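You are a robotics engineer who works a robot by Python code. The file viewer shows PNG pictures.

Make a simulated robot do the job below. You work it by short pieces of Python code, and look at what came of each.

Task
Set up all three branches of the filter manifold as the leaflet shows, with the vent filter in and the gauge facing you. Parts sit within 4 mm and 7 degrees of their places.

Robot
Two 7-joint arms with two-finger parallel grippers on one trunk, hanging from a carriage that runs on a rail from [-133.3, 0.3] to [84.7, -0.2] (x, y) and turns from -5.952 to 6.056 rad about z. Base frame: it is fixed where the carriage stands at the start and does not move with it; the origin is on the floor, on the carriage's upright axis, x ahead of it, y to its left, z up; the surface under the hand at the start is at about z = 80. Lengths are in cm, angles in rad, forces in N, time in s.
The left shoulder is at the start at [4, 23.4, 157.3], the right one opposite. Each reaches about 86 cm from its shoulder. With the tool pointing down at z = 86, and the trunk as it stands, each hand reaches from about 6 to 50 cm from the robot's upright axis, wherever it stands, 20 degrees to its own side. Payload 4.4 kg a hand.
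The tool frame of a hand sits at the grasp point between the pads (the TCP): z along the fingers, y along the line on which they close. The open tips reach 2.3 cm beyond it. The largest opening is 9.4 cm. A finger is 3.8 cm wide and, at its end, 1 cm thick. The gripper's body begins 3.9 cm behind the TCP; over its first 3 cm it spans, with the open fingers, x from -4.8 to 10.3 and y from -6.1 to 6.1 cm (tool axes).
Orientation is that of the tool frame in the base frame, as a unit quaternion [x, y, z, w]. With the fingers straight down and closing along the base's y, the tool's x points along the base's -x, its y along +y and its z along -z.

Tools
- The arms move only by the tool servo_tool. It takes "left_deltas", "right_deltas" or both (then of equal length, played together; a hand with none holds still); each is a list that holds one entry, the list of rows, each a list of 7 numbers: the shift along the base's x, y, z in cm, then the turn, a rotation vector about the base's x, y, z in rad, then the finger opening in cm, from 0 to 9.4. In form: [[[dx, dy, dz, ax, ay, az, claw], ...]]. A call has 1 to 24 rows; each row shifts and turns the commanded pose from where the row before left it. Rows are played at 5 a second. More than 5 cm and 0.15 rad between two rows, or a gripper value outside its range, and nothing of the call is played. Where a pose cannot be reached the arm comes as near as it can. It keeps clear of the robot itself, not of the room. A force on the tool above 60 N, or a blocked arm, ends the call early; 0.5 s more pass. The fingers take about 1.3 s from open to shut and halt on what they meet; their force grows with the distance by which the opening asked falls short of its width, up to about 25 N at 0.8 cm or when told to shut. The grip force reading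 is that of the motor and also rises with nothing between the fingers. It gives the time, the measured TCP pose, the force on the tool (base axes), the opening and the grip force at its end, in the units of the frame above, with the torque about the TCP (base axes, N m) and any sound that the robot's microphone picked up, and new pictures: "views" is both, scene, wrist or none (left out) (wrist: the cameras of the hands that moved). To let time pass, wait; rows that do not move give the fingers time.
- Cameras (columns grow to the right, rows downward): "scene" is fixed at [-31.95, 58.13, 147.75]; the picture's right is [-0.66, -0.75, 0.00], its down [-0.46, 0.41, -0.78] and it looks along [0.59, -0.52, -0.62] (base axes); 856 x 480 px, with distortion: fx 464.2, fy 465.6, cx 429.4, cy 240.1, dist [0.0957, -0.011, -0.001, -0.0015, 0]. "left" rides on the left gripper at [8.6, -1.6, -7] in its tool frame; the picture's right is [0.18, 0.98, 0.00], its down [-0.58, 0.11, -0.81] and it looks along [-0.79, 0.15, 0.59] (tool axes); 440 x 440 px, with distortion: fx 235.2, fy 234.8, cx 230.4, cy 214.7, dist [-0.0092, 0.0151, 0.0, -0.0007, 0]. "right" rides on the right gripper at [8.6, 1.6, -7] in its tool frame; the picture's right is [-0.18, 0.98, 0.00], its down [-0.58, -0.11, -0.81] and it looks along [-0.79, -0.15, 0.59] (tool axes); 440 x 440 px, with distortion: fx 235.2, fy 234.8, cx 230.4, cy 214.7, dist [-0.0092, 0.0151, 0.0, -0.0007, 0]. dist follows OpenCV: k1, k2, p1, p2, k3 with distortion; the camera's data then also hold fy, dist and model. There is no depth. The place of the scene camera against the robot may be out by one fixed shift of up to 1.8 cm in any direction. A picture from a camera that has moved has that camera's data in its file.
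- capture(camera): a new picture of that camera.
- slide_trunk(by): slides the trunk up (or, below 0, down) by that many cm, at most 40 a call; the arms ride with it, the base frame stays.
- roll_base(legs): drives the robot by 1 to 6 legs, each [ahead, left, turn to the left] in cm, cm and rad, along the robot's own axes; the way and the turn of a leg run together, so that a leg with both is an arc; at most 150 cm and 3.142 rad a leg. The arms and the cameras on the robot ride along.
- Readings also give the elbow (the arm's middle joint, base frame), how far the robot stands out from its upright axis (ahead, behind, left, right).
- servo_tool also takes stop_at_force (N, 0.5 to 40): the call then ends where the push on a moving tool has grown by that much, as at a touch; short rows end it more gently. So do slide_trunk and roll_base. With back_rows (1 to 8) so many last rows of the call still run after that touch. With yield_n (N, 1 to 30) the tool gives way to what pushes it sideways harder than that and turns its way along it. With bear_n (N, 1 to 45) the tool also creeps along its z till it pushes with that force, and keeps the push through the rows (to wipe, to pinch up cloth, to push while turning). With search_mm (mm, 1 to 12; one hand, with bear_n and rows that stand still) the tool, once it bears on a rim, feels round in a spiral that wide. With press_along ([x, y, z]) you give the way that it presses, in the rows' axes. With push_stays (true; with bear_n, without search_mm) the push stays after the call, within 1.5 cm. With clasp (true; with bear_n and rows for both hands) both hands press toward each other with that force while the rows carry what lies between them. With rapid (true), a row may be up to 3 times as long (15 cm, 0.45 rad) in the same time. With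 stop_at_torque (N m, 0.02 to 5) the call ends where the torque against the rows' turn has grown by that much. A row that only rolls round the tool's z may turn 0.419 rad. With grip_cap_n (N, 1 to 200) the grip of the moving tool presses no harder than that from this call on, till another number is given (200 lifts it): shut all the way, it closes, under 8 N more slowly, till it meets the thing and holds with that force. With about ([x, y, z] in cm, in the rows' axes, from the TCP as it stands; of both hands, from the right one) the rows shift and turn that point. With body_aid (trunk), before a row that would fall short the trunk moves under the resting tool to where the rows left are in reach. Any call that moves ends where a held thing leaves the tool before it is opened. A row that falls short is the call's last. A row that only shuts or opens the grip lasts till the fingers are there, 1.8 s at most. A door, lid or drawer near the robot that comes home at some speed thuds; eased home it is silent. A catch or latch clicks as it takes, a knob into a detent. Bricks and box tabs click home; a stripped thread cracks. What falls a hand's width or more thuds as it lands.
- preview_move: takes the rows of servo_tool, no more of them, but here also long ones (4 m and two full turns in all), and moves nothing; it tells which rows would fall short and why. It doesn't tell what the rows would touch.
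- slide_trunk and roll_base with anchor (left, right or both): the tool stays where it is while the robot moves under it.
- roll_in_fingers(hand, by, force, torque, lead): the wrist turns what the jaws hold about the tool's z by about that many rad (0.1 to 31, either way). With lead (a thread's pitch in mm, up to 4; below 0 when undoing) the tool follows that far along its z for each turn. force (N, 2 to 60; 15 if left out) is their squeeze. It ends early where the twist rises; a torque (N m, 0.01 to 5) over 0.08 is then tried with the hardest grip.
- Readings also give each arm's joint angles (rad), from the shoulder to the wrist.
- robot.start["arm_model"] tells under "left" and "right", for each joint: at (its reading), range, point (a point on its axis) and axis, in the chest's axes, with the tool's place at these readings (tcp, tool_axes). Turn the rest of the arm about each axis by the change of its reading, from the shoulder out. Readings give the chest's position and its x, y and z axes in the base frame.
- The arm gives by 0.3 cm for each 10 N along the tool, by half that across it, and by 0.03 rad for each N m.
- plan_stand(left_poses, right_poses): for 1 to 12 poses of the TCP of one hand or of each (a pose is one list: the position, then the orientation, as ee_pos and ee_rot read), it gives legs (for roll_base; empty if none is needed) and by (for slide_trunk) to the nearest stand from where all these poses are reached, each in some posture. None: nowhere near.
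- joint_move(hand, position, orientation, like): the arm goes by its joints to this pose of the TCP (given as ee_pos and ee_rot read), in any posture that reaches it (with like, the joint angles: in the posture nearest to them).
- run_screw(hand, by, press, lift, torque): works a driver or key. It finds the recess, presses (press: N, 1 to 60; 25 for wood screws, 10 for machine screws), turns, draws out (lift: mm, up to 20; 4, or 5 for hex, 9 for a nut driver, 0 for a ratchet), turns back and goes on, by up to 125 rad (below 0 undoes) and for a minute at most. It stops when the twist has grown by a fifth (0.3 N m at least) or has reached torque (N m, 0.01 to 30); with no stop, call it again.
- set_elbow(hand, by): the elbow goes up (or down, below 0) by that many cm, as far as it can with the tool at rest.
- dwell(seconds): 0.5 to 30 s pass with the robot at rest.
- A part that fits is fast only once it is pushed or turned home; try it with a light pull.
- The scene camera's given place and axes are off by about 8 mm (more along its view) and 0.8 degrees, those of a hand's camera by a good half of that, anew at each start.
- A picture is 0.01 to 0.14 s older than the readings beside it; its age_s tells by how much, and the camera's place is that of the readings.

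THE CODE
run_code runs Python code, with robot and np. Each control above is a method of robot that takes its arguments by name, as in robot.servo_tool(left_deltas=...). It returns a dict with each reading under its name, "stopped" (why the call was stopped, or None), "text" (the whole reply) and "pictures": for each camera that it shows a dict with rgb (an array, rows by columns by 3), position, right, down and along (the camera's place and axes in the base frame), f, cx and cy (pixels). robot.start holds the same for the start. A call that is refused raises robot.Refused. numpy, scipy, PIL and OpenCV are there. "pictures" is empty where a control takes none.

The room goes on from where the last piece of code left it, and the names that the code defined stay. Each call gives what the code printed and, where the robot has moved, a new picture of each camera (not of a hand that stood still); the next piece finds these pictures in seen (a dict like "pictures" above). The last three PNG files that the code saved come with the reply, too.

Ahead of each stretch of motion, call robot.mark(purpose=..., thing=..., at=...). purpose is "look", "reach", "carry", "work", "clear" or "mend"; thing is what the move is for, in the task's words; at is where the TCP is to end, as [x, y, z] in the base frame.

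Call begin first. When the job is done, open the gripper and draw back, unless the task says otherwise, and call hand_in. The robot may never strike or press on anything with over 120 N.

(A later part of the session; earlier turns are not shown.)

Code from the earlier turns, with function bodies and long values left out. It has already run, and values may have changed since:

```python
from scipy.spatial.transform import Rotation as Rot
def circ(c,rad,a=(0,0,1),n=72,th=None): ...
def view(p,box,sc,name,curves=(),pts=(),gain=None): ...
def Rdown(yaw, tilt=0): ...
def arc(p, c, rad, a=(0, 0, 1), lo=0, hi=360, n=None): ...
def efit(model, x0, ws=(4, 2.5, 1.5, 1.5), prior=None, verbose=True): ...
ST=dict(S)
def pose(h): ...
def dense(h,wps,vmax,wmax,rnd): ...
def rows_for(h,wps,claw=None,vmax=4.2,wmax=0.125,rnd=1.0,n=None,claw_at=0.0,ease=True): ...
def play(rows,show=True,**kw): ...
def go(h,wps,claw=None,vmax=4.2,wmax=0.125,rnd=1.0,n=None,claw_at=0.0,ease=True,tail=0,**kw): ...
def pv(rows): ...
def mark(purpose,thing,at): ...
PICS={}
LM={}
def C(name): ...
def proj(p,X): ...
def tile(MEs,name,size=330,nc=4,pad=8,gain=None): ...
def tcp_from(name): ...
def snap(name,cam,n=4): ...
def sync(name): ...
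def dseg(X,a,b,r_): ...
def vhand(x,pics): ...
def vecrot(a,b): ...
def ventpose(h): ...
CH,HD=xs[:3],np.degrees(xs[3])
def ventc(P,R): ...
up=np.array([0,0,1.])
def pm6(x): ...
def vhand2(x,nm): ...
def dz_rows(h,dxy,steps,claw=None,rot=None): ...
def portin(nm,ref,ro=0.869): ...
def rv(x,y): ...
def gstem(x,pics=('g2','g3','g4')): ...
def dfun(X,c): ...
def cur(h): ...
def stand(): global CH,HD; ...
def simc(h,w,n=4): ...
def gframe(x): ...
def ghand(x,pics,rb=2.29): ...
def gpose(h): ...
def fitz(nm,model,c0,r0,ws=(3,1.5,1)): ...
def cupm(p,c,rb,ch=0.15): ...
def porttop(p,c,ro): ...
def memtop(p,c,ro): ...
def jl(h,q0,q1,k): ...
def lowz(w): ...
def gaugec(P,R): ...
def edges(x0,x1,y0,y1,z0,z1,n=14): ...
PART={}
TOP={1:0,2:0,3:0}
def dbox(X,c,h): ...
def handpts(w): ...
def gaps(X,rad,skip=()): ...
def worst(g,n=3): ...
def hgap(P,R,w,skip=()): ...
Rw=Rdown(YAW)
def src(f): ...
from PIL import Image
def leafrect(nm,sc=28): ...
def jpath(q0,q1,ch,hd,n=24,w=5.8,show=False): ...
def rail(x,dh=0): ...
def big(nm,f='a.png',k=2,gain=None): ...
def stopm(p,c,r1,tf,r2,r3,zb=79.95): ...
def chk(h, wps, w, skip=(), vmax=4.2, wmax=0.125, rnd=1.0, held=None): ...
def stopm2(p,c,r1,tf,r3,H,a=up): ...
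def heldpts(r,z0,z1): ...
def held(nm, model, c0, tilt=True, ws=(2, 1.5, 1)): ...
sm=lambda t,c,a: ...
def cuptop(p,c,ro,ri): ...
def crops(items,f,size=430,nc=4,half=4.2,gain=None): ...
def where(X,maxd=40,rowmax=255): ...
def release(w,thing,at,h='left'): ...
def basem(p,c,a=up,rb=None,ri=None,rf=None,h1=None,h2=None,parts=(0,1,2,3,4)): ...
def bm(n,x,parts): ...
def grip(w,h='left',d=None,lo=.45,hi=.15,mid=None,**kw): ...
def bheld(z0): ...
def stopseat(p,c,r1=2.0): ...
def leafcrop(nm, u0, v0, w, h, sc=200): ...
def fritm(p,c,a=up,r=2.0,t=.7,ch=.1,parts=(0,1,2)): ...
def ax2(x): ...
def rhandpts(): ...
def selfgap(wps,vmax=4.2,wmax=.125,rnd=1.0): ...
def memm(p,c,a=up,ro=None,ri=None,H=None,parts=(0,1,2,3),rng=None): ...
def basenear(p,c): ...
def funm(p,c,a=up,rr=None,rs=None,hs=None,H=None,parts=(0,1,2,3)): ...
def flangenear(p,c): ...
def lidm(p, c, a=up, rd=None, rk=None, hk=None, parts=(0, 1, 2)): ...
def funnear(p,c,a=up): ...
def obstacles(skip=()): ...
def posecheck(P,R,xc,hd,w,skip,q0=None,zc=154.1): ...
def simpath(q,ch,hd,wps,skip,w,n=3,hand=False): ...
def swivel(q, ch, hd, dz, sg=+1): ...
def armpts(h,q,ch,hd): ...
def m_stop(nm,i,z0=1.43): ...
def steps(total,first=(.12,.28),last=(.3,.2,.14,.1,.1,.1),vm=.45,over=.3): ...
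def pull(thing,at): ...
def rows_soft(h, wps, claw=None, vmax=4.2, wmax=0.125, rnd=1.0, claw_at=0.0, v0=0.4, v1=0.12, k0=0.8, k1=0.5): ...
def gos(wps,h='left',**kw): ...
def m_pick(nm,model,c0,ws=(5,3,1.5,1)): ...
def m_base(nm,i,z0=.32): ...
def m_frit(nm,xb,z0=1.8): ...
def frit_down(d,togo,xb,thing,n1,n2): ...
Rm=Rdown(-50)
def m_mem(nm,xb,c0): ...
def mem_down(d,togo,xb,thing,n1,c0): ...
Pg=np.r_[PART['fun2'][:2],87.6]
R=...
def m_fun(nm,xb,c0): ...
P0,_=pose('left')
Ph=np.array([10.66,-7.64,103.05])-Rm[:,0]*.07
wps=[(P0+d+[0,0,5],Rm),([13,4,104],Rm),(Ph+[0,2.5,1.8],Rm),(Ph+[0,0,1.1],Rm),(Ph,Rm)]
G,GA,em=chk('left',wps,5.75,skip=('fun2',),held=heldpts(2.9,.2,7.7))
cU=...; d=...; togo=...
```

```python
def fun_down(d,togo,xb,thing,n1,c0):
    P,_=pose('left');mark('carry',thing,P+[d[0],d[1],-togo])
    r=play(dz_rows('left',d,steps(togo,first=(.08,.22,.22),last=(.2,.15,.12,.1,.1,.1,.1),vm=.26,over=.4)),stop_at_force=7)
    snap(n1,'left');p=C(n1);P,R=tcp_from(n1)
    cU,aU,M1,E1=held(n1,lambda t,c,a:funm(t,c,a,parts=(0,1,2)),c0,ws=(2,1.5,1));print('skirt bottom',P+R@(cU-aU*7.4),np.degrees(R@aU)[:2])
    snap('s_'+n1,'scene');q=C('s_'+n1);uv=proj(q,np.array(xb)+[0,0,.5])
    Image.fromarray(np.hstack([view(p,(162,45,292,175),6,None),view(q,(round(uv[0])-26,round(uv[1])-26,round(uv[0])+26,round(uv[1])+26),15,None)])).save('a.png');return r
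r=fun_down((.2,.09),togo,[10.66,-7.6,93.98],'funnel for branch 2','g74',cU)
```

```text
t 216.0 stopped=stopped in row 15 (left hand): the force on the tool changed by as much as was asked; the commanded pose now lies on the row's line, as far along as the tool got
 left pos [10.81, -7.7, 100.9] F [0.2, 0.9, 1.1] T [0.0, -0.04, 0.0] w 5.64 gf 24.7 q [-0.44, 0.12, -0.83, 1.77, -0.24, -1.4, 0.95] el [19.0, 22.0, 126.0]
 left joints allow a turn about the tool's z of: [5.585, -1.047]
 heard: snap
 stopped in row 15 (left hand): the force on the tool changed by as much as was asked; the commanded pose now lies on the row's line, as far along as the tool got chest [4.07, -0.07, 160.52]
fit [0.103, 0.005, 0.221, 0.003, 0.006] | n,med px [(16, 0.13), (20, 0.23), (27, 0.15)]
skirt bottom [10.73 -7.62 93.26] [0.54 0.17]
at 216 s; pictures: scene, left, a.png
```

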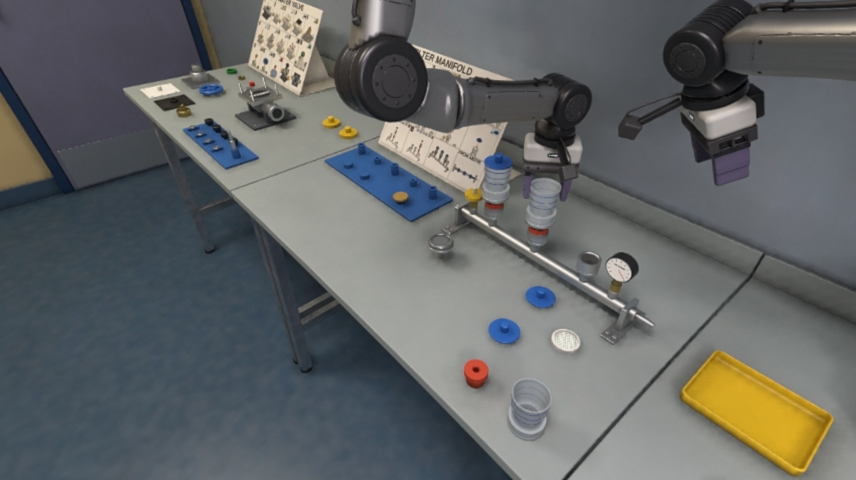

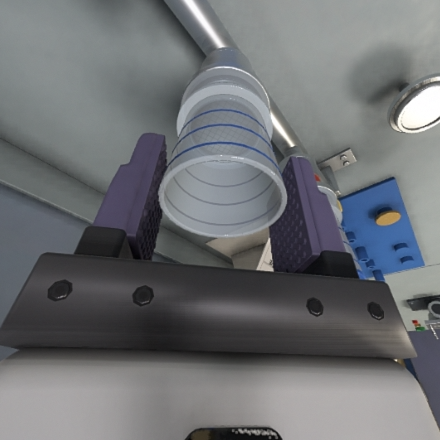

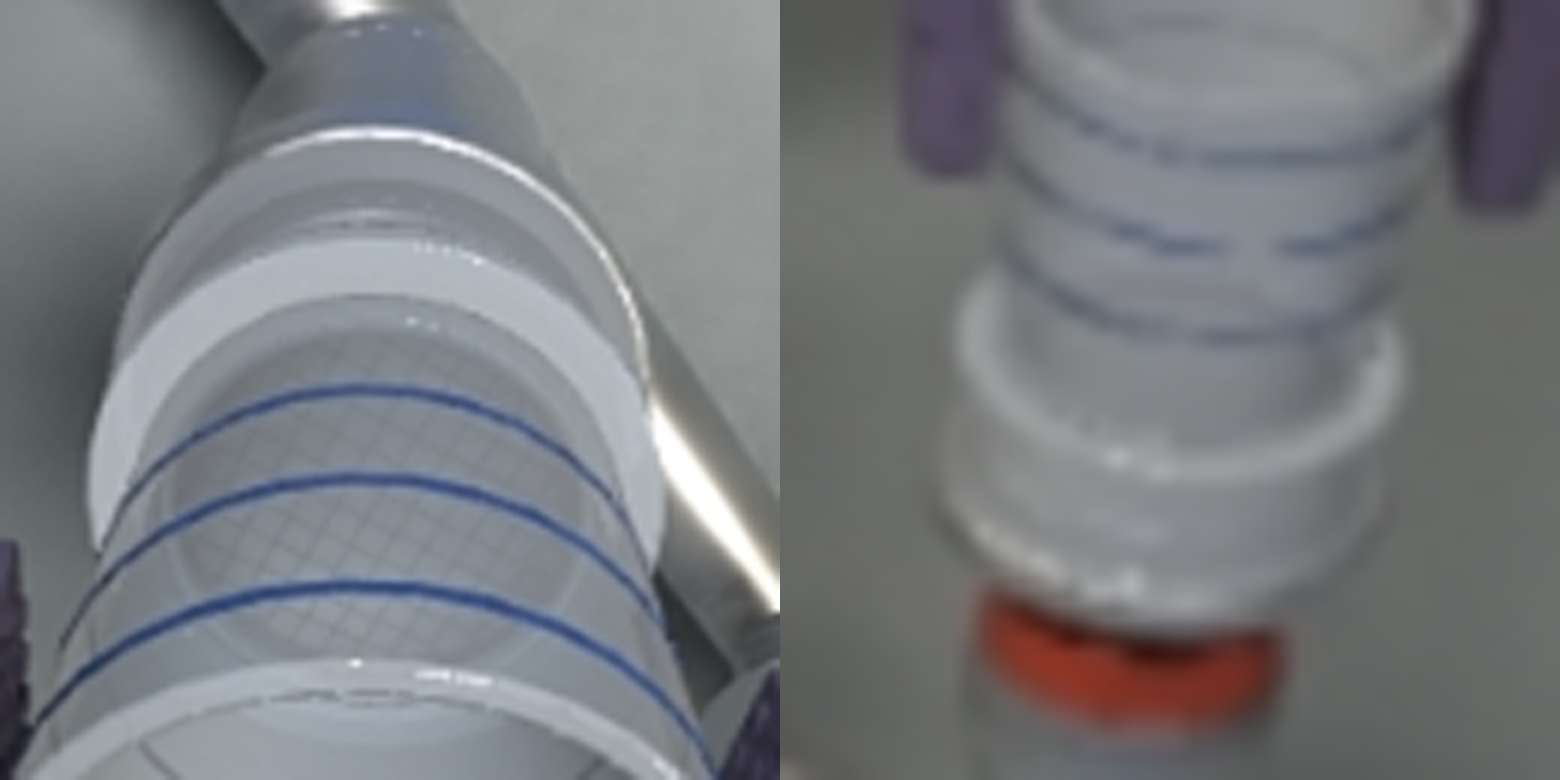

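```python
TOP[2]=100.7;cur('left');P0,_=pose('left')
for yaw,tl in((-80,-14),(-86,-14),(-80,-18),(-75,-18)):
    Rl=Rdown(yaw,tl);Pg=np.r_[PART['lid2'][:2],80.73+.33+1.9*np.sin(np.radians(-tl))]-Rl[:,2]*2.3
    wps=[(P0+[0,0,4],Rm),([6.5,0,103],Rdown((yaw-50)/2,tl/2)),(Pg+[0,1.5,11],Rl),(Pg+[0,0,3.5],Rl),(Pg,Rl)]
    print(yaw,tl,Pg);G,GA,em=chk('left',wps[:2],7.2,vmax=3.4)
    G,GA,em=chk('left',wps,3.6,skip=('lid2','branch2'),vmax=3.4);print(worst(hgap(Pg,Rl,3.6,('lid2',)),3),selfgap(wps))
    q=np.array(ST['left_joint angles']);q,Ga,mg,e,el=simpath(q,CH,HD,wps,(),3.6);print(worst(Ga,3),np.round(el))
```

```text
-80 -14 [ 3.62 -1.09 83.75]
hand: branch2 0.6 branch1 4.0 knob1 5.8 cup2 8.2 | arm: branch2 11.2 knob1 12.9 | q [-0.57  0.26 -1.02  1.87 -0.46 -1.29  0.93] marg 0.52 err 0.00 rows 4
hand: cup3 1.7 tube 2.5 neck3 3.1 cup2 3.6 | arm: cup3 7.5 gauge 7.7 | q [-0.31  0.02 -1.1   0.91 -0.7  -0.66  1.17] marg 0.42 err 0.00 rows 10
cup3 1.7 tube 2.8 branch2 2.8 [3.5 5.5 8. ]
branch2 4.7 cup3 7.5 gauge 7.7 [ 18.  17. 124.]
-86 -14 [ 3.68 -1.08 83.75]
hand: branch2 0.6 branch1 4.0 knob1 5.8 cup2 8.2 | arm: branch2 11.2 knob1 12.9 | q [-0.55  0.27 -1.04  1.87 -0.45 -1.29  0.9 ] marg 0.52 err 0.00 rows 4
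hand: cup3 2.2 tube 2.7 cup2 3.3 neck3 3.6 | arm: cup3 7.7 gauge 8.0 | q [-0.3   0.04 -1.13  0.93 -0.66 -0.65  1.06] marg 0.44 err 0.00 rows 10
cup3 2.2 branch2 2.9 tube 3.1 [3.7 5.6 8. ]
branch2 4.5 cup3 7.7 gauge 8.0 [ 19.  17. 124.]
-80 -18 [ 3.6  -0.94 83.83]
hand: branch2 0.6 branch1 4.0 knob1 5.8 cup2 8.2 | arm: branch2 11.2 knob1 12.9 | q [-0.57  0.26 -1.03  1.87 -0.5  -1.26  0.95] marg 0.52 err 0.00 rows 4
hand: cup3 2.2 tube 2.5 neck3 3.5 cup2 4.0 | arm: cup3 8.2 gauge 8.4 | q [-0.32  0.03 -1.11  0.9  -0.85 -0.63  1.3 ] marg 0.43 err 0.00 rows 10
cup3 2.2 tube 2.8 branch2 3.2 [3.7 5.5 8. ]
branch2 5.8 cup3 8.2 gauge 8.4 [ 18.  18. 125.]
-75 -18 [ 3.54 -0.95 83.83]
hand: branch2 0.6 branch1 4.0 knob1 5.8 cup2 8.2 | arm: branch2 11.2 knob1 12.9 | q [-0.58  0.25 -1.01  1.86 -0.51 -1.26  0.99] marg 0.52 err 0.00 rows 4
hand: cup3 1.8 tube 2.3 neck3 3.2 cup2 4.0 | arm: cup3 8.0 gauge 8.0 | q [-0.33  0.01 -1.09  0.89 -0.88 -0.65  1.38] marg 0.41 err 0.00 rows 10
cup3 1.8 tube 2.6 branch2 3.2 [3.5 5.5 7.9]
branch2 6.0 cup3 8.0 gauge 8.0 [ 17.  18. 125.]
at 216 s; pictures: none, as the robot has not moved
```

```python
Rl=Rdown(-86,-14);Pg=np.r_[PART['lid2'][:2],80.73+.42+1.9*np.sin(np.radians(14))]-Rl[:,2]*2.3
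wps=[(P0+[0,0,4.2],Rm),([6.0,0.5,103.5],Rdown(-68,-7)),(Pg+[0,1.5,11],Rl),(Pg+[0,0,3.5],Rl),(Pg,Rl)]
B,idx=dense('left',wps,3.4,.125,1.0);print([round(hgap(b[:3],Rot.from_quat(b[3:]).as_matrix(),7.2 if i<12 else 4)['branch2'],1) for i,b in enumerate(B[::8])])
if pv({'left':rows_soft('left',wps,vmax=3.4)}):
    release(7.2,'funnel for branch 2',P0);snap('g75','left');FUN2,_,_=efit(lambda x:funm(C('g75'),x[:3],parts=(0,1,2)),[10.72,-7.6,100.66],ws=(3,2,1.2,1))
    mark('reach','lid for branch 2',Pg);r=gos(wps,claw=3.6,claw_at=.3,vmax=3.4)
    snap('g76','left');big('g76');x,t,R=m_pick('g76',lambda p,c:lidm(p,c,parts=(0,1,2,3)),np.r_[PART['lid2'][:2],80.73])
    P,R=tcp_from('g76');print('low corner above disc',(P+R@[1.9,0,2.3])[2]-x[2],'tip centre - lid',P+R@[0,0,2.3]-x)
```

```text
[np.float64(0.6), np.float64(0.6), np.float64(0.7), np.float64(1.1), np.float64(1.5), np.float64(1.7), np.float64(1.7), np.float64(2.1), np.float64(2.6), np.float64(3.2), np.float64(3.6), np.float64(3.9), np.float64(4.0), np.float64(4.0), np.float64(3.9), np.float64(3.7), np.float64(3.3), np.float64(3.3), np.float64(3.4), np.float64(3.3), np.float64(3.1), np.float64(2.8), np.float64(2.7), np.float64(2.5), np.float64(2.5), np.float64(2.8)]
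preview: every row is in reach
fit [10.693, -7.608, 100.656] | n,med px [(24, 0.24), (24, 0.24), (27, 0.18)]
t 220.0 stopped=None
 left pos [3.78, -1.04, 83.75] F [0.6, 0.7, -1.0] T [0.0, 0.0, 0.0] w 3.64 gf 0.0 q [-0.31, 0.04, -1.11, 0.92, -0.68, -0.64, 1.06] el [19.0, 18.0, 125.0]
 left joints allow a turn about the tool's z of: [4.887, -1.571] chest [4.07, -0.07, 160.58]
fit [3.641, -1.497, 80.745] | n,med px [(10, 0.1), (0, 0), (10, 0.27), (20, 0.19)]
TCP [ 3.7  -1.04 83.75] tool [ 0.3  -0.09  3.03]
low corner above disc 0.31033379185767274 tip centre - lid [ 0.1  -0.11  0.78]
at 220 s; pictures: scene, left, a.png, b.png
```

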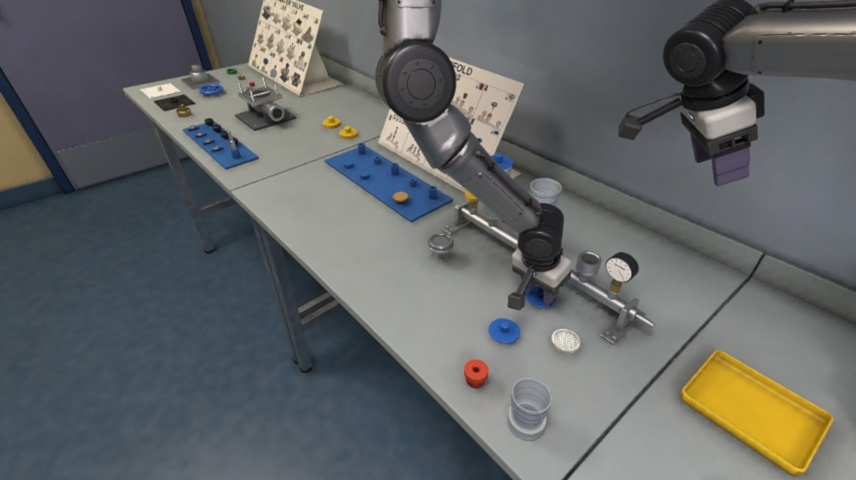

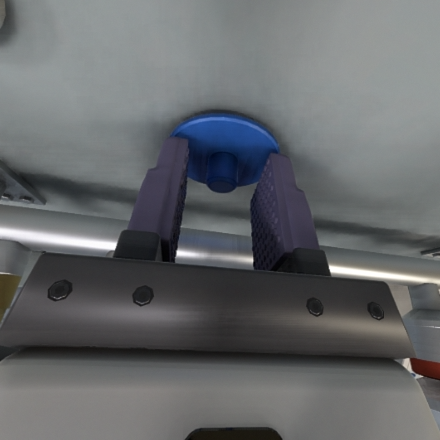

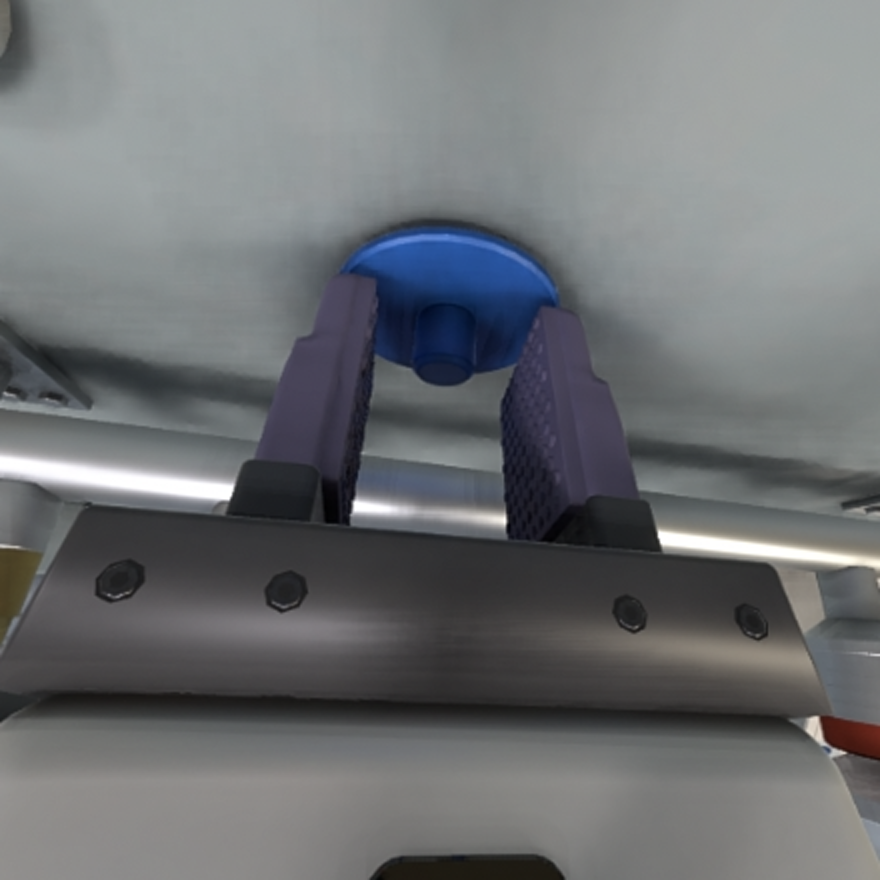

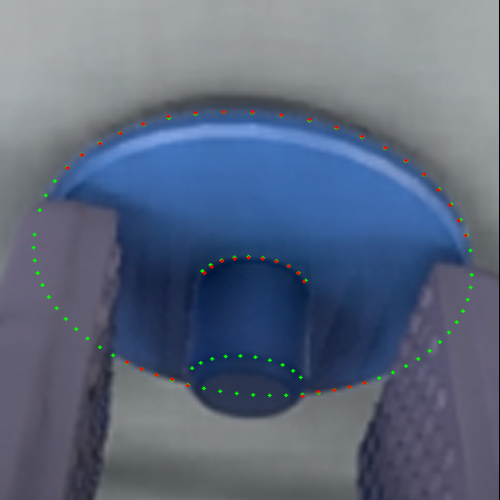

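```python
def m_lid(nm,FUN,ct):
    p=C(nm);P,R=tcp_from(nm);c0=P+R@ct
    xl,M1,E1=efit(lambda x:lidm(p,x[:3],ax2(x[3:]),parts=(0,2,3)),np.r_[c0,0,0],ws=(2,1.2,1),prior=lambda x:[x[3]/.015,x[4]/.015,(x[2]-c0[2])/.06])
    x,M,E=efit(lambda x:funnear(p,x[:3],ax2(x[3:])),np.r_[FUN,0,0],ws=(3,2,1.5,1),prior=lambda x:[(x[2]-100.65)/.04,x[3]/.01,x[4]/.01])
    bot=xl[:3]-ax2(xl[3:])*.75;d=x[:2]-bot[:2];togo=xl[2]-101.03;print('TCP',P,'spigot bottom',bot,'d',d,'to go %.2f'%togo);tile([(M1,E1),(M,E)],'b.png',size=600,pad=12);return d,togo
sync('g76');P0,R0_=pose('left');d=np.array([-.09,0,-.07]);off=P0+d-x;Ph=np.r_[FUN2[:2]+[-.03,0],101.98]+off;ct=R.T@(-off)
wps=[(P0+d+[0,.5,6],Rl),([4,0.5,103],Rl),(Ph+[-2.5,2.5,1.9],Rl),(Ph+[0,0,1.2],Rl),(Ph,Rl)]
hl=(np.vstack([circ([0,0,z],2.9,n=20) for z in(0,-.75)])-off)@Rl
G,GA,em=chk('left',wps,1.6,skip=('lid2',),held=hl,vmax=3.6);print(selfgap(wps),Ph)
if pv({'left':rows_soft('left',wps,vmax=3.6)}) and min(G.values())>.35:
    mark('reach','lid for branch 2',P0+d)
    if grip(1.58,d=d):
        snap('g77','left');PART.pop('lid2');p=C('g77');P,R=tcp_from('g77')
        xl,M1,E1=efit(lambda x:lidm(p,x[:3],ax2(x[3:]),parts=(0,2,3)),np.r_[P+R@ct,0,0],ws=(3,2,1.2,1),prior=lambda x:[x[3]/.03,x[4]/.03,(x[2]-80.74)/.1]);ct=R.T@(xl[:3]-P);print(ct)
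        if np.abs(xl[3:]).max()<.04:
            mark('carry','lid for branch 2',Ph);cur('left');r=gos(wps,vmax=3.6)
            snap('g78','left');big('g78');d,togo=m_lid('g78',FUN2,ct)
```

```text
hand: branch2 0.5 tube 2.3 cup3 2.3 cup2 3.3 | arm: branch2 4.6 cup3 7.8 | q [-0.38  0.31 -1.06  1.94 -0.32 -1.29  0.58] marg 0.44 err 0.00 rows 9
[3.7 3.8 7.3] [ 10.63  -7.15 104.92]
preview: every row is in reach
t 221.0 stopped=None
 left pos [3.6, -1.1, 83.76] F [-0.9, -0.9, -0.1] T [-0.02, 0.01, -0.04] w 1.46 gf 25.4 q [-0.31, 0.03, -1.11, 0.92, -0.68, -0.64, 1.06] el [19.0, 17.0, 124.0]
 left joints allow a turn about the tool's z of: [4.887, -1.571] chest [4.07, -0.07, 160.58]
grip ok True
fit [3.663, -1.585, 80.694, -0.003, 0.016] | n,med px [(13, 0.22), (7, 0.1), (24, 0.1)]
[ 0.27 -0.01  3.05]
t 224.1 stopped=None
 left pos [10.62, -7.15, 104.84] F [-0.3, -0.7, -1.0] T [0.01, 0.02, 0.02] w 1.45 gf 24.8 q [-0.37, 0.31, -1.07, 1.94, -0.32, -1.29, 0.6] el [26.0, 25.0, 126.0]
 left joints allow a turn about the tool's z of: [5.061, -1.92] chest [4.07, -0.08, 160.56]
fit [10.6, -7.6, 101.834, -0.001, 0.007] | n,med px [(13, 0.09), (8, 0.21), (24, 0.07)]
fit [10.694, -7.627, 100.649, -0.0, 0.004] | n,med px [(26, 0.09), (30, 0.1)]
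TCP [ 10.58  -7.15 104.84] spigot bottom [ 10.6   -7.61 101.08] d [ 0.09 -0.02] to go 0.80
at 224 s; pictures: scene, left, a.png, b.png
```

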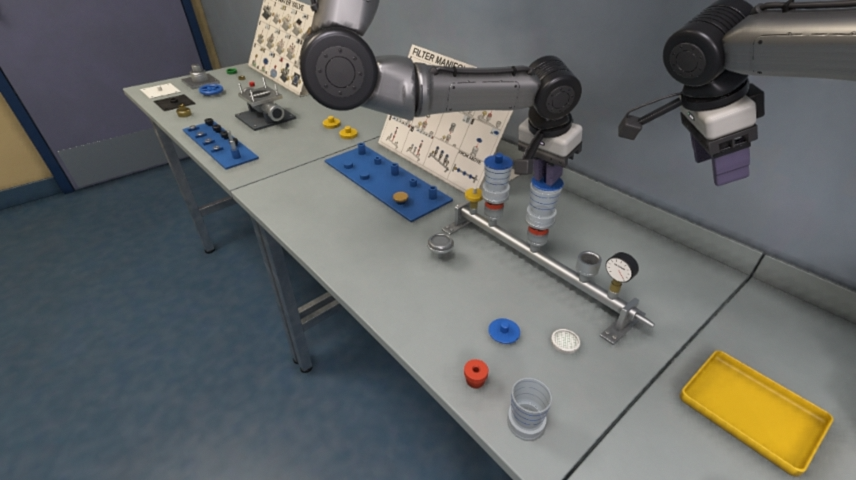

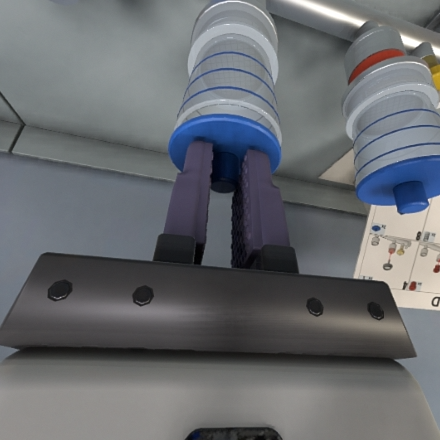

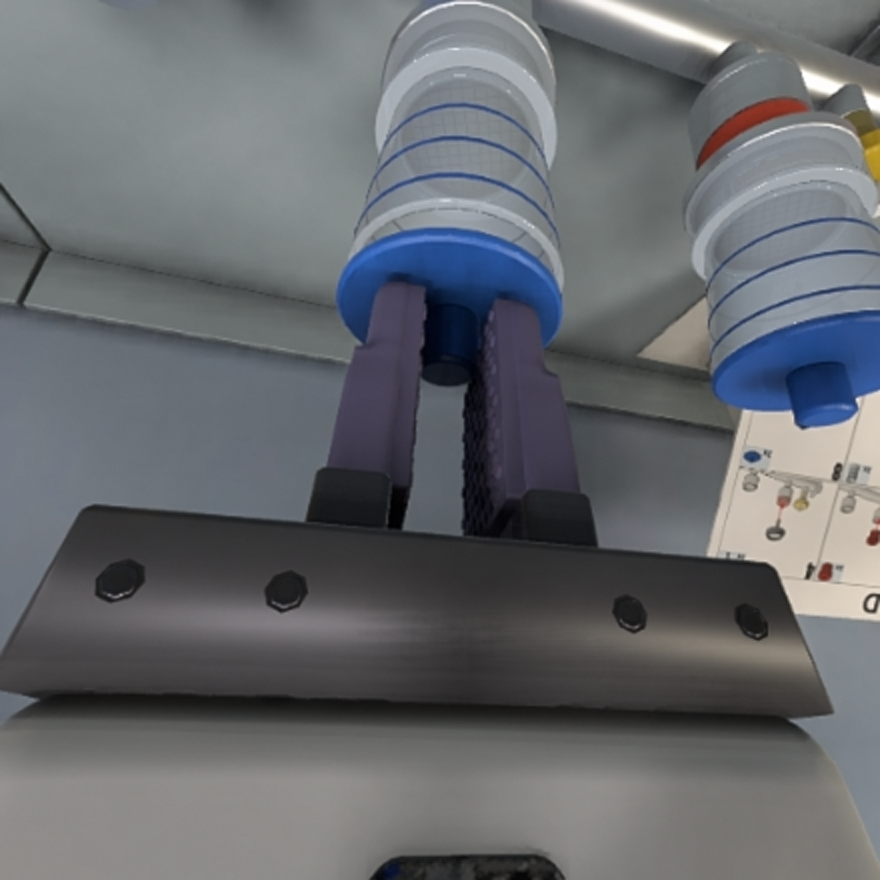

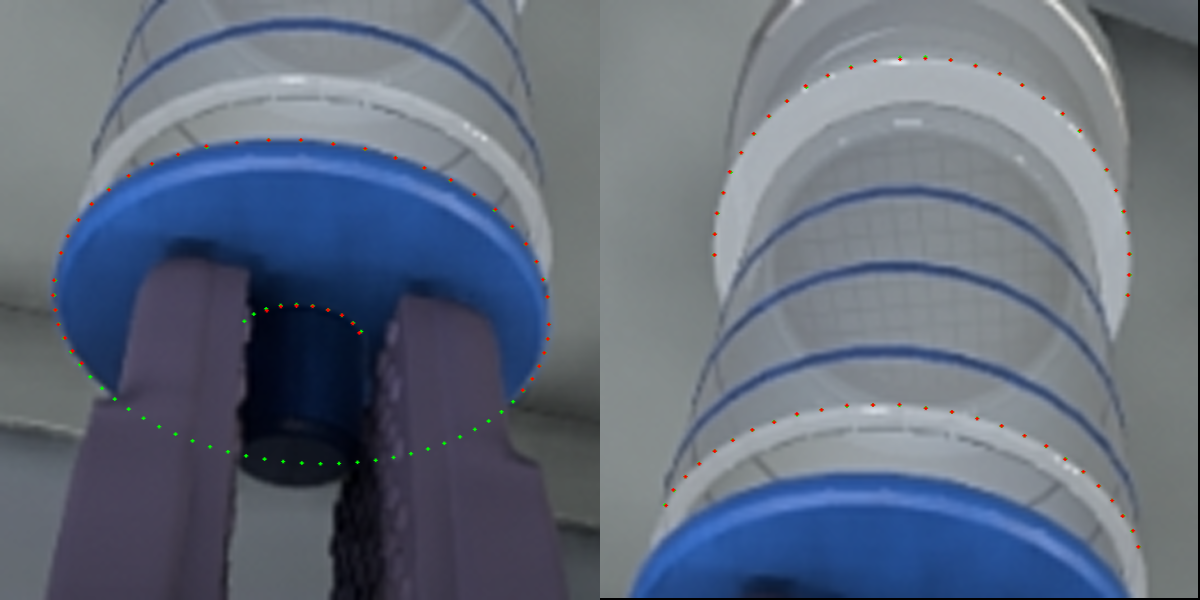

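```python
def lid_down(d,togo,FUN,thing,n1,ct):
    P,_=pose('left');mark('carry',thing,P+[d[0],d[1],-togo])
    r=play(dz_rows('left',d,steps(togo,first=(.1,.2,.2),last=(.14,.12,.1,.1,.1,.1),vm=.25,over=.4)),stop_at_force=5)
    snap(n1,'left');p=C(n1);P,R=tcp_from(n1);c0=P+R@ct
    xl,M1,E1=efit(lambda x:lidm(p,x[:3],ax2(x[3:]),parts=(0,2,3)),np.r_[c0,0,0],ws=(2,1.2,1),prior=lambda x:[x[3]/.03,x[4]/.03,(x[2]-c0[2])/.06])
    x,M,E=efit(lambda x:funnear(p,x[:3])[1:],FUN,ws=(2,1.5,1),prior=lambda x:[(x[0]-xl[0])/.03,(x[1]-xl[1])/.03]);print('lid top above rim',xl[:3]-x)
    snap('s_'+n1,'scene');q=C('s_'+n1);uv=proj(q,FUN)
    Image.fromarray(np.hstack([view(p,(162,45,292,175),6,None),view(q,(round(uv[0])-26,round(uv[1])-26,round(uv[0])+26,round(uv[1])+26),15,None)])).save('a.png');return r
r=lid_down((.09,-.02),togo,FUN2,'lid for branch 2','g79',ct)
view(PICS['g79'],(335,10,440,230),4.5,'b.png')
```

```text
t 226.5 stopped=stopped in row 9 (left hand): the force on the tool changed by as much as was asked; the commanded pose now lies on the row's line, as far along as the tool got
 left pos [10.82, -7.06, 104.11] F [-0.6, 1.0, 0.3] T [0.0, -0.01, -0.02] w 1.45 gf 24.6 q [-0.36, 0.32, -1.08, 1.92, -0.31, -1.27, 0.61] el [26.0, 24.0, 126.0]
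 left joints allow a turn about the tool's z of: [5.061, -1.92]
 stopped in row 9 (left hand): the force on the tool changed by as much as was asked; the commanded pose now lies on the row's line, as far along as the tool got chest [4.07, -0.08, 160.53]
fit [10.787, -7.532, 101.1, 0.002, 0.004] | n,med px [(13, 0.09), (7, 0.21), (24, 0.08)]
fit [10.735, -7.593, 100.675] | n,med px [(30, 0.11)]
lid top above rim [0.05 0.06 0.43]
at 226 s; pictures: scene, left, a.png, b.png
```

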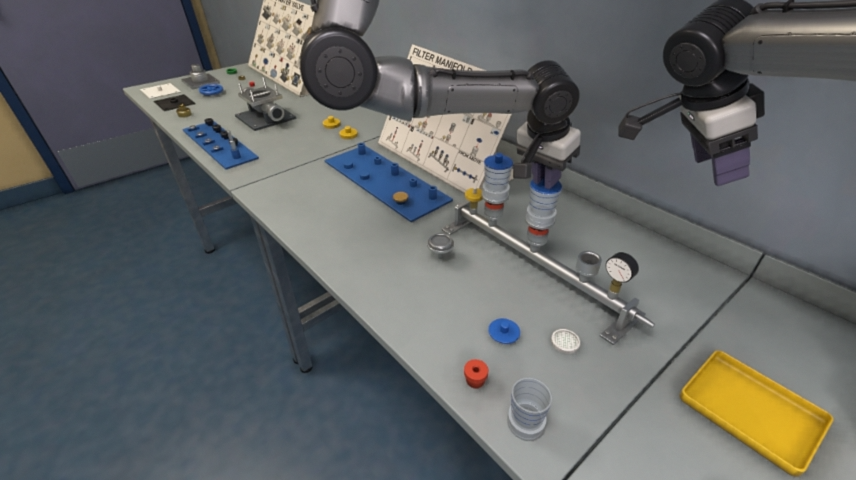

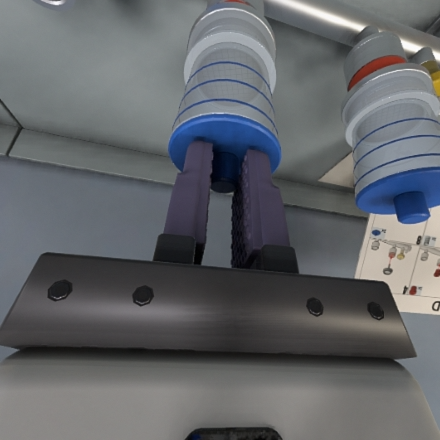

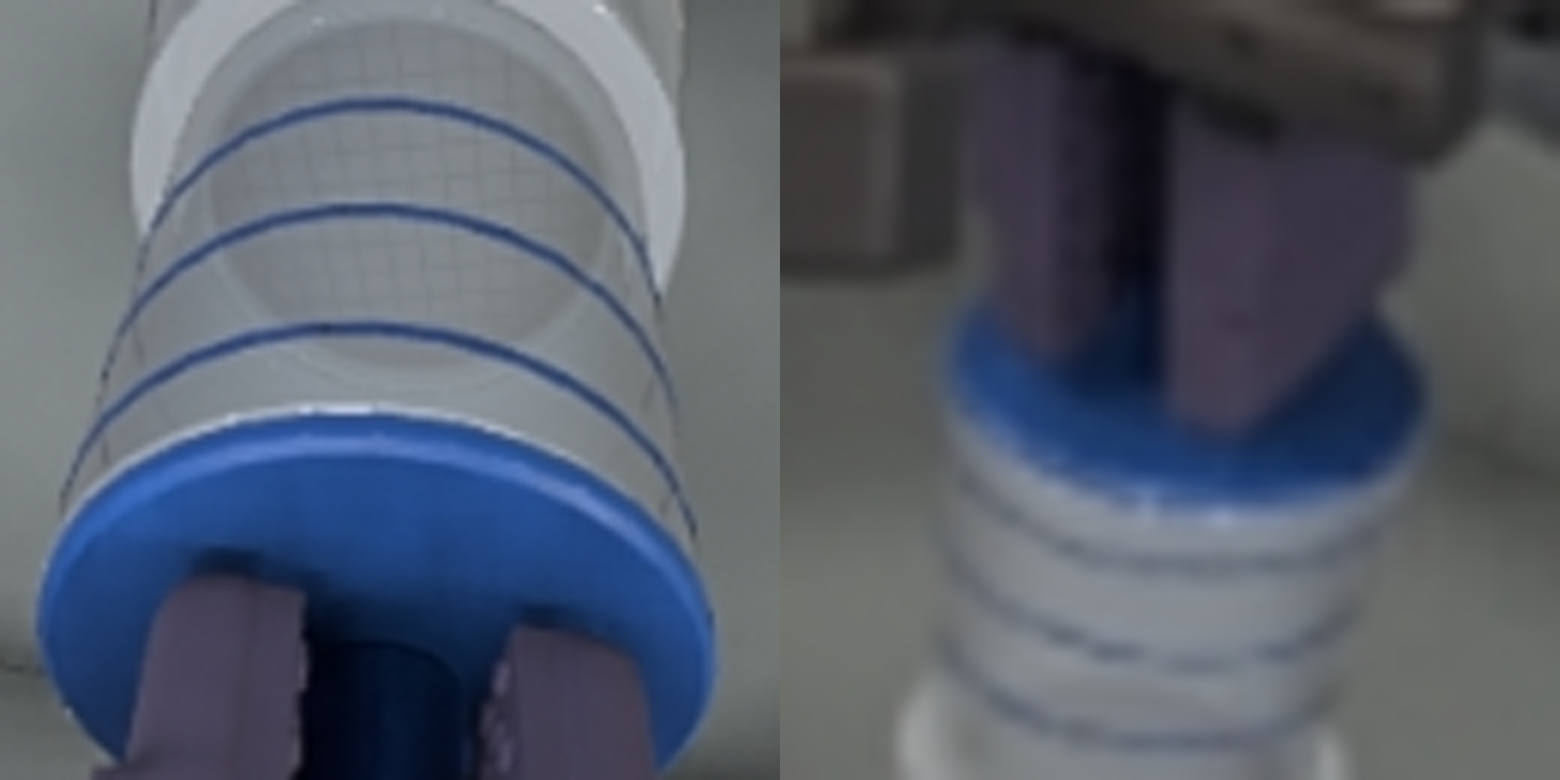

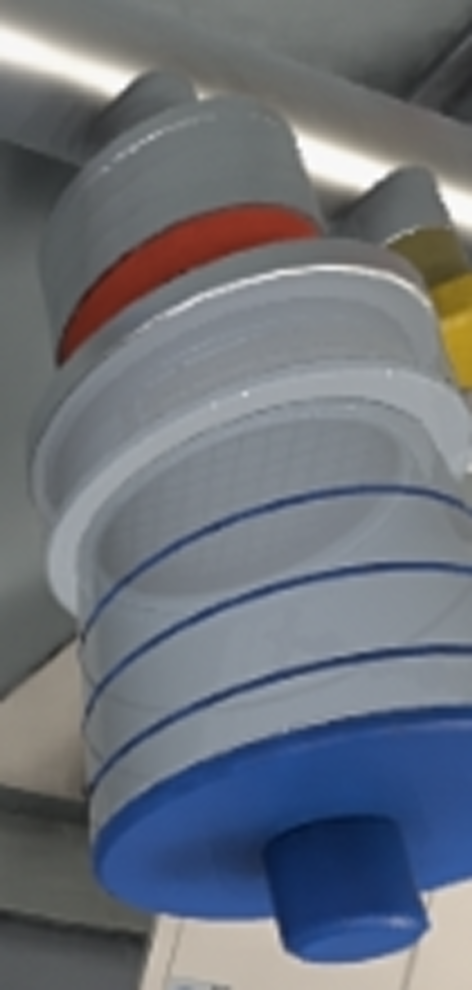

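```python
P0,_=cur('left');release(3.4,'lid for branch 2',P0);snap('g80','left');p=C('g80');P,R=tcp_from('g80');c0=P+R@ct
xl,M1,E1=efit(lambda x:lidm(p,x[:3],ax2(x[3:]),parts=(0,2,3)),np.r_[c0,0,0],ws=(2,1.2,1),prior=lambda x:[x[3]/.03,x[4]/.03,(x[2]-c0[2])/.1])
x,M,E=efit(lambda x:funnear(p,x[:3])[1:],FUN2,ws=(2,1.5,1),prior=lambda x:[(x[0]-xl[0])/.03,(x[1]-xl[1])/.03]);print('lid top above rim',xl[:3]-x,R.T@(xl[:3]-P),ct)
Image.fromarray(np.hstack([view(PICS[n],(162,80,292,190),7,None) for n in('g79','g80')])).save('a.png')
```

```text
fit [10.759, -7.498, 101.108, 0.0, 0.004] | n,med px [(8, 0.17), (10, 0.34), (20, 0.07)]
fit [10.726, -7.58, 100.697] | n,med px [(30, 0.09)]
lid top above rim [0.03 0.08 0.41] [ 0.33 -0.04  3.02] [ 0.27 -0.01  3.05]
at 227 s; pictures: scene, left, a.png
```

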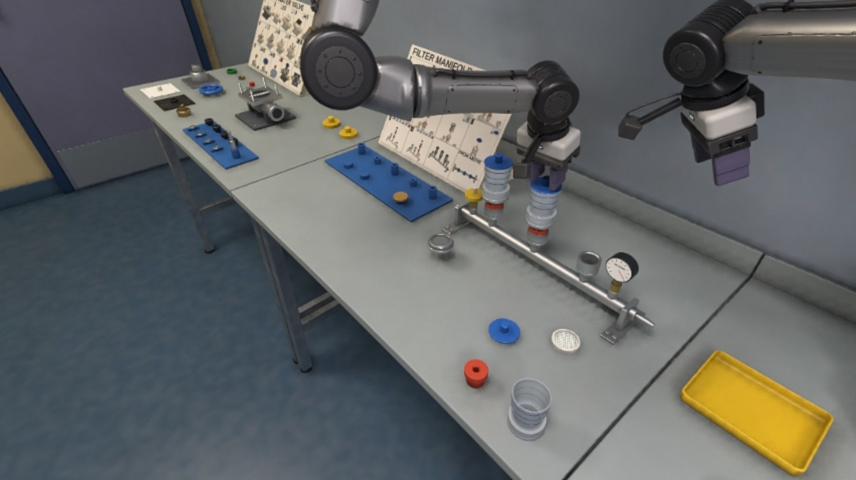

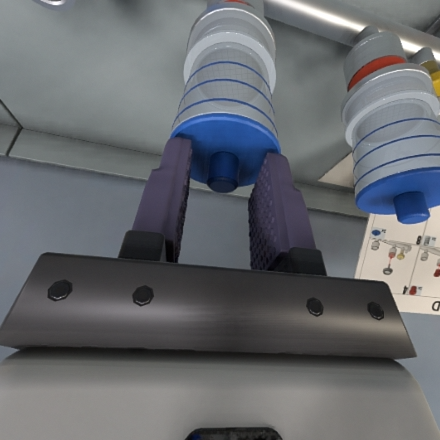

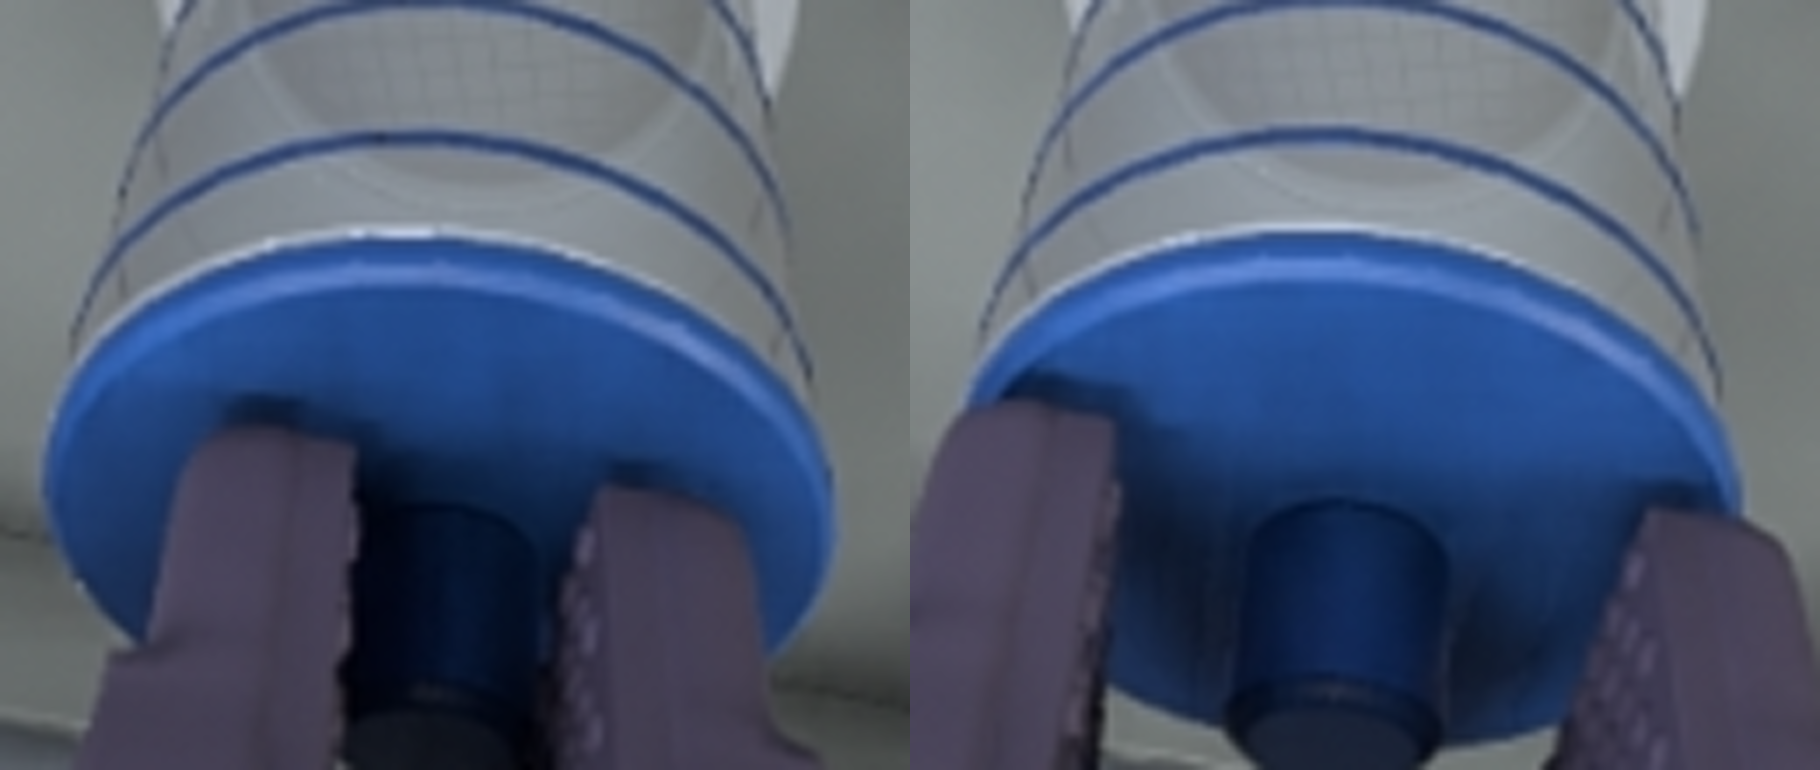

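```python
TOP[2]=101.0;cur('left');P0,R0_=pose('left');stand();qn=np.array(ST['left_joint angles']);c3=LM['cup3'][:2]
for yaw in(-40,-30,-20,-10,0):
    R_=Rdown(yaw);print(yaw,' || '.join(worst({k:v for k,v in hgap(np.r_[c3,z],R_,w).items() if k not in('cup3','neck3')},2) for z,w in((92.85,5.0),(94.25,6.8),(96.25,5.2),(96.5,6.2),(100.9,7.2))))
R3=Rdown(-25)
for xc,zc in((-9,154.1),(-11,154.1),(-13,154.1),(-11,156)):
    ch=np.array([xc,0,zc]);q,G,mg,e,el=simpath(qn,CH,HD,[([10,0,107],Rdown(-70,-10)),([-1-xc+CH[0],21.85,84.6+CH[2]-zc],R3)],(),5.8);print('xc',xc,zc,'stop3 m %.2f'%mg,np.round(q,2))
    for k,z in(('stop3',84.6),('base3',85.6),('fritC',84.4),('mem3',82.6),('fun3',87.6),('lid3',83.4)):
        zp={'sto':92.9,'bas':94.3,'fri':96.3,'mem':96.5,'fun':100.9,'lid':103.7}[k[:3]];TOP[3]=zp-2.2
        q,G1,m1_,e1,el=simpath(q,ch,HD,[(np.r_[PART[k][:2],z+8],R3),(np.r_[PART[k][:2],z],R3)],(k,),6);qp=q
        q,G2,m2_,e2,el=simpath(q,ch,HD,[(np.r_[PART[k][:2],z+8],R3),(np.r_[c3+[0,9],zp+3],R3),(np.r_[c3,zp+3],R3),(np.r_[c3,zp],R3)],(k,'branch3'),6)
        print('   ',k,np.round(qp,2),'m %.2f %.2f e %.1f'%(m1_,m2_,max(e1,e2)),worst(G1,1),worst(G2,1),'| hand',worst(hgap(np.r_[PART[k][:2],z],R3,7,(k,)),2))
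        q,*_=simpath(q,ch,HD,[(np.r_[c3+[0,9],zp+3],R3)],(),6)
TOP[3]=0
```

```text
-40 gauge 0.1 branch2 3.9 || gauge 0.3 branch2 3.9 || gauge 0.1 branch2 3.9 || gauge 0.1 branch2 3.9 || gauge 3.9 branch2 4.8
-30 gauge 0.6 branch2 3.9 || gauge 0.9 branch2 3.9 || gauge 0.6 branch2 3.9 || gauge 0.7 branch2 3.9 || gauge 4.0 branch2 5.6
-20 gauge 1.0 branch2 3.8 || gauge 1.5 branch2 3.8 || gauge 1.1 branch2 3.8 || gauge 1.3 branch2 3.8 || gauge 4.2 branch2 5.9
-10 gauge 1.6 branch2 4.0 || gauge 2.2 branch2 4.0 || gauge 1.6 branch2 4.0 || gauge 1.9 branch2 4.0 || gauge 4.5 branch2 6.0
0 gauge 2.1 branch2 4.2 || gauge 2.7 branch2 4.2 || gauge 2.1 branch2 4.2 || gauge 2.5 branch2 4.2 || gauge 4.8 branch2 6.2
xc -9 154.1 stop3 m 0.34 [-0.81  0.39 -0.71  1.47 -0.46 -0.67  1.65]
    stop3 [-0.81  0.39 -0.71  1.47 -0.46 -0.67  1.65] m 0.19 0.19 e 0.0 fun3 10.1 branch2 6.9 | hand fun3 2.9 lid3 4.8
    base3 [-0.4   0.59 -0.51  1.56  0.33 -0.93  1.05] m 0.53 0.49 e 0.0 branch1 5.0 branch1 5.5 | hand branch1 4.7 vent 4.9
    fritC [ 0.11  0.58 -0.44  0.91  0.75 -0.9   0.47] m 0.52 0.46 e 0.0 knob2 7.3 branch1 8.0 | hand post4 2.7 post3 3.9
    mem3 [-0.51  0.15 -0.87  1.35 -0.37 -0.94  1.6 ] m 0.52 0.46 e 0.0 branch3 5.2 gauge 7.1 | hand lid3 3.2 branch3 4.2
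    fun3 [-0.83  0.3  -0.91  1.44 -0.69 -0.81  1.89] m 0.19 0.19 e 0.0 branch3 15.2 knob2 13.1 | hand stop3 5.7 mem3 12.1
    lid3 [-0.6   0.36 -0.76  1.51 -0.23 -0.86  1.49] m 0.42 0.23 e 0.0 branch3 10.2 branch2 11.5 | hand mem3 3.7 stop3 5.4
xc -11 154.1 stop3 m 0.35 [-0.8   0.43 -0.7   1.49 -0.4  -0.67  1.62]
    stop3 [-0.8   0.43 -0.7   1.49 -0.4  -0.67  1.62] m 0.20 0.20 e 0.0 fun3 10.1 branch2 6.9 | hand fun3 2.9 lid3 4.8
    base3 [-0.37  0.62 -0.51  1.54  0.38 -0.92  1.02] m 0.52 0.49 e 0.0 branch1 5.0 branch1 5.5 | hand branch1 4.7 vent 4.9
    fritC [ 0.16  0.58 -0.46  0.82  0.81 -0.88  0.4 ] m 0.52 0.44 e 0.0 knob2 7.3 branch1 8.0 | hand post4 2.7 post3 3.9
    mem3 [-0.49  0.19 -0.88  1.38 -0.32 -0.94  1.59] m 0.55 0.43 e 0.0 branch3 5.2 gauge 7.1 | hand lid3 3.2 branch3 4.2
    fun3 [-0.81  0.34 -0.91  1.48 -0.64 -0.82  1.87] m 0.21 0.21 e 0.0 branch3 15.2 knob2 13.1 | hand stop3 5.7 mem3 12.1
    lid3 [-0.58  0.4  -0.76  1.52 -0.19 -0.86  1.49] m 0.40 0.21 e 0.0 branch3 10.2 branch2 11.5 | hand mem3 3.7 stop3 5.4
xc -13 154.1 stop3 m 0.36 [-0.79  0.46 -0.69  1.51 -0.35 -0.66  1.6 ]
    stop3 [-0.79  0.46 -0.69  1.51 -0.35 -0.66  1.6 ] m 0.21 0.21 e 0.0 fun3 10.1 branch2 6.9 | hand fun3 2.9 lid3 4.8
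    base3 [-0.34  0.64 -0.51  1.51  0.43 -0.91  1.  ] m 0.52 0.48 e 0.0 branch1 5.0 branch1 5.5 | hand branch1 4.7 vent 4.9
    fritC [ 0.23  0.57 -0.48  0.7   0.86 -0.86  0.31] m 0.53 0.42 e 0.0 knob2 7.3 branch1 8.0 | hand post4 2.7 post3 3.9
    mem3 [-0.47  0.23 -0.89  1.4  -0.27 -0.95  1.58] m 0.53 0.42 e 0.0 branch3 5.2 gauge 7.1 | hand lid3 3.2 branch3 4.2
    fun3 [-0.8   0.39 -0.91  1.51 -0.59 -0.82  1.86] m 0.23 0.23 e 0.0 branch3 15.2 knob2 13.1 | hand stop3 5.7 mem3 12.1
    lid3 [-0.55  0.44 -0.77  1.54 -0.14 -0.85  1.48] m 0.38 0.19 e 0.0 branch3 10.2 branch2 11.5 | hand mem3 3.7 stop3 5.4
xc -11 156 stop3 m 0.39 [-0.77  0.4  -0.7   1.4  -0.41 -0.62  1.63]
    stop3 [-0.77  0.4  -0.7   1.4  -0.41 -0.62  1.63] m 0.23 0.23 e 0.0 fun3 10.1 branch2 6.9 | hand fun3 2.9 lid3 4.8
    base3 [-0.33  0.6  -0.55  1.45  0.38 -0.87  1.02] m 0.59 0.53 e 0.0 branch1 5.0 branch1 5.5 | hand branch1 4.7 vent 4.9
    fritC [ 0.23  0.54 -0.5   0.66  0.85 -0.81  0.32] m 0.59 0.51 e 0.0 knob2 7.3 branch1 8.0 | hand post4 2.7 post3 3.9
    mem3 [-0.46  0.17 -0.89  1.28 -0.32 -0.89  1.61] m 0.57 0.50 e 0.0 branch3 5.2 gauge 7.1 | hand lid3 3.2 branch3 4.2
    fun3 [-0.78  0.32 -0.91  1.39 -0.64 -0.77  1.9 ] m 0.24 0.24 e 0.0 branch3 15.2 knob2 13.1 | hand stop3 5.7 mem3 12.1
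    lid3 [-0.54  0.38 -0.78  1.43 -0.19 -0.81  1.5 ] m 0.46 0.27 e 0.0 branch3 10.2 branch2 11.5 | hand mem3 3.7 stop3 5.4
at 227 s; pictures: none, as the robot has not moved
```

```python
x,M,E=efit(lambda x:stopm2(C('s_g79'),x[:3],2.0,1.04,1.663,3.033),PART['stop3'],ws=(2,1.5,1),prior=lambda x:[(x[2]-83.15)/.02]);PART['stop3']=x.copy()
Pa=np.r_[PART['stop3'][:2]+[13.5,0],90.4]
wps=[(P0+[0,0.3,3],Rl),([11,4,106],Rdown(-62,-9)),(Pa+[0,-3,5],Rdown(-26,-1)),(Pa,Rw)]
G,GA,em=chk('left',wps,3.4);print(selfgap(wps))
for dx in(0,-5,-10,-13.5): print(dx,worst(hgap(Pa+[dx,0,0],Rw,5.8),2))
if min(G.values())>.15 and pv({'left':rows_for('left',wps)}):
    mark('reach','stopper for branch 3',np.r_[PART['stop3'][:2],84.6]);r=go('left',wps,claw=5.8,claw_at=.2)
    r=rail(-9.5);snap('g81','left');big('g81');x,t,R=m_pick('g81',lambda p,c:stopm2(p,c,2.0,1.04,1.663,3.033),PART['stop3'])
```

```text
fit [-1.031, 21.886, 83.148] | n,med px [(30, 0.08), (10, 0.08), (10, 0.23), (12, 0.09), (14, 0.2)]
hand: branch2 0.4 knob2 0.8 branch1 6.3 knob1 8.1 | arm: knob2 12.3 branch2 13.7 | q [-0.81  0.37 -0.67  1.44 -0.44 -0.64  1.69] marg 0.31 err 0.00 rows 11
[7.1 7.1 9.4]
0 stop3 10.1 lid3 10.6
-5 stop3 6.4 lid3 9.1
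-10 stop3 5.0 fun3 8.1
-13.5 fun3 4.8 stop3 5.0
preview: every row is in reach
t 230.5 stopped=None
 left pos [12.4, 21.69, 90.36] F [-0.3, 0.1, 1.0] T [0.01, 0.0, 0.03] w 5.75 gf 0.1 q [-0.81, 0.37, -0.66, 1.44, -0.43, -0.64, 1.68] el [21.0, 36.0, 134.0]
 left joints allow a turn about the tool's z of: [6.109, -2.269] chest [4.07, -0.08, 160.55]
t 232.1 stopped=None
 left pos [-0.97, 21.84, 90.52] F [0.1, -0.2, -0.1] T [0.0, -0.01, 0.01] w 5.75 gf 0.0 q [-0.81, 0.37, -0.67, 1.44, -0.43, -0.64, 1.68] el [8.0, 37.0, 134.0]
 right pos [-26.76, -10.74, 115.42] F [0.7, -0.1, 0.1] T [0.01, 0.0, -0.01] w 5.33 gf 0.0 q [-1.0, 0.4, -0.66, 2.36, -0.74, -1.6, 2.15] el [-53.0, -1.0, 139.0] chest [-9.29, -0.0, 160.6]
[-8.98, -0.04, -0.965]
fit [-0.968, 21.958, 83.221] | n,med px [(30, 0.11), (10, 0.13), (10, 0.14), (12, 0.09), (14, 0.12)]
TCP [-0.99 21.85 90.44] tool [-0.02  0.12  7.21]
at 232 s; pictures: scene, right, left, a.png, b.png
```

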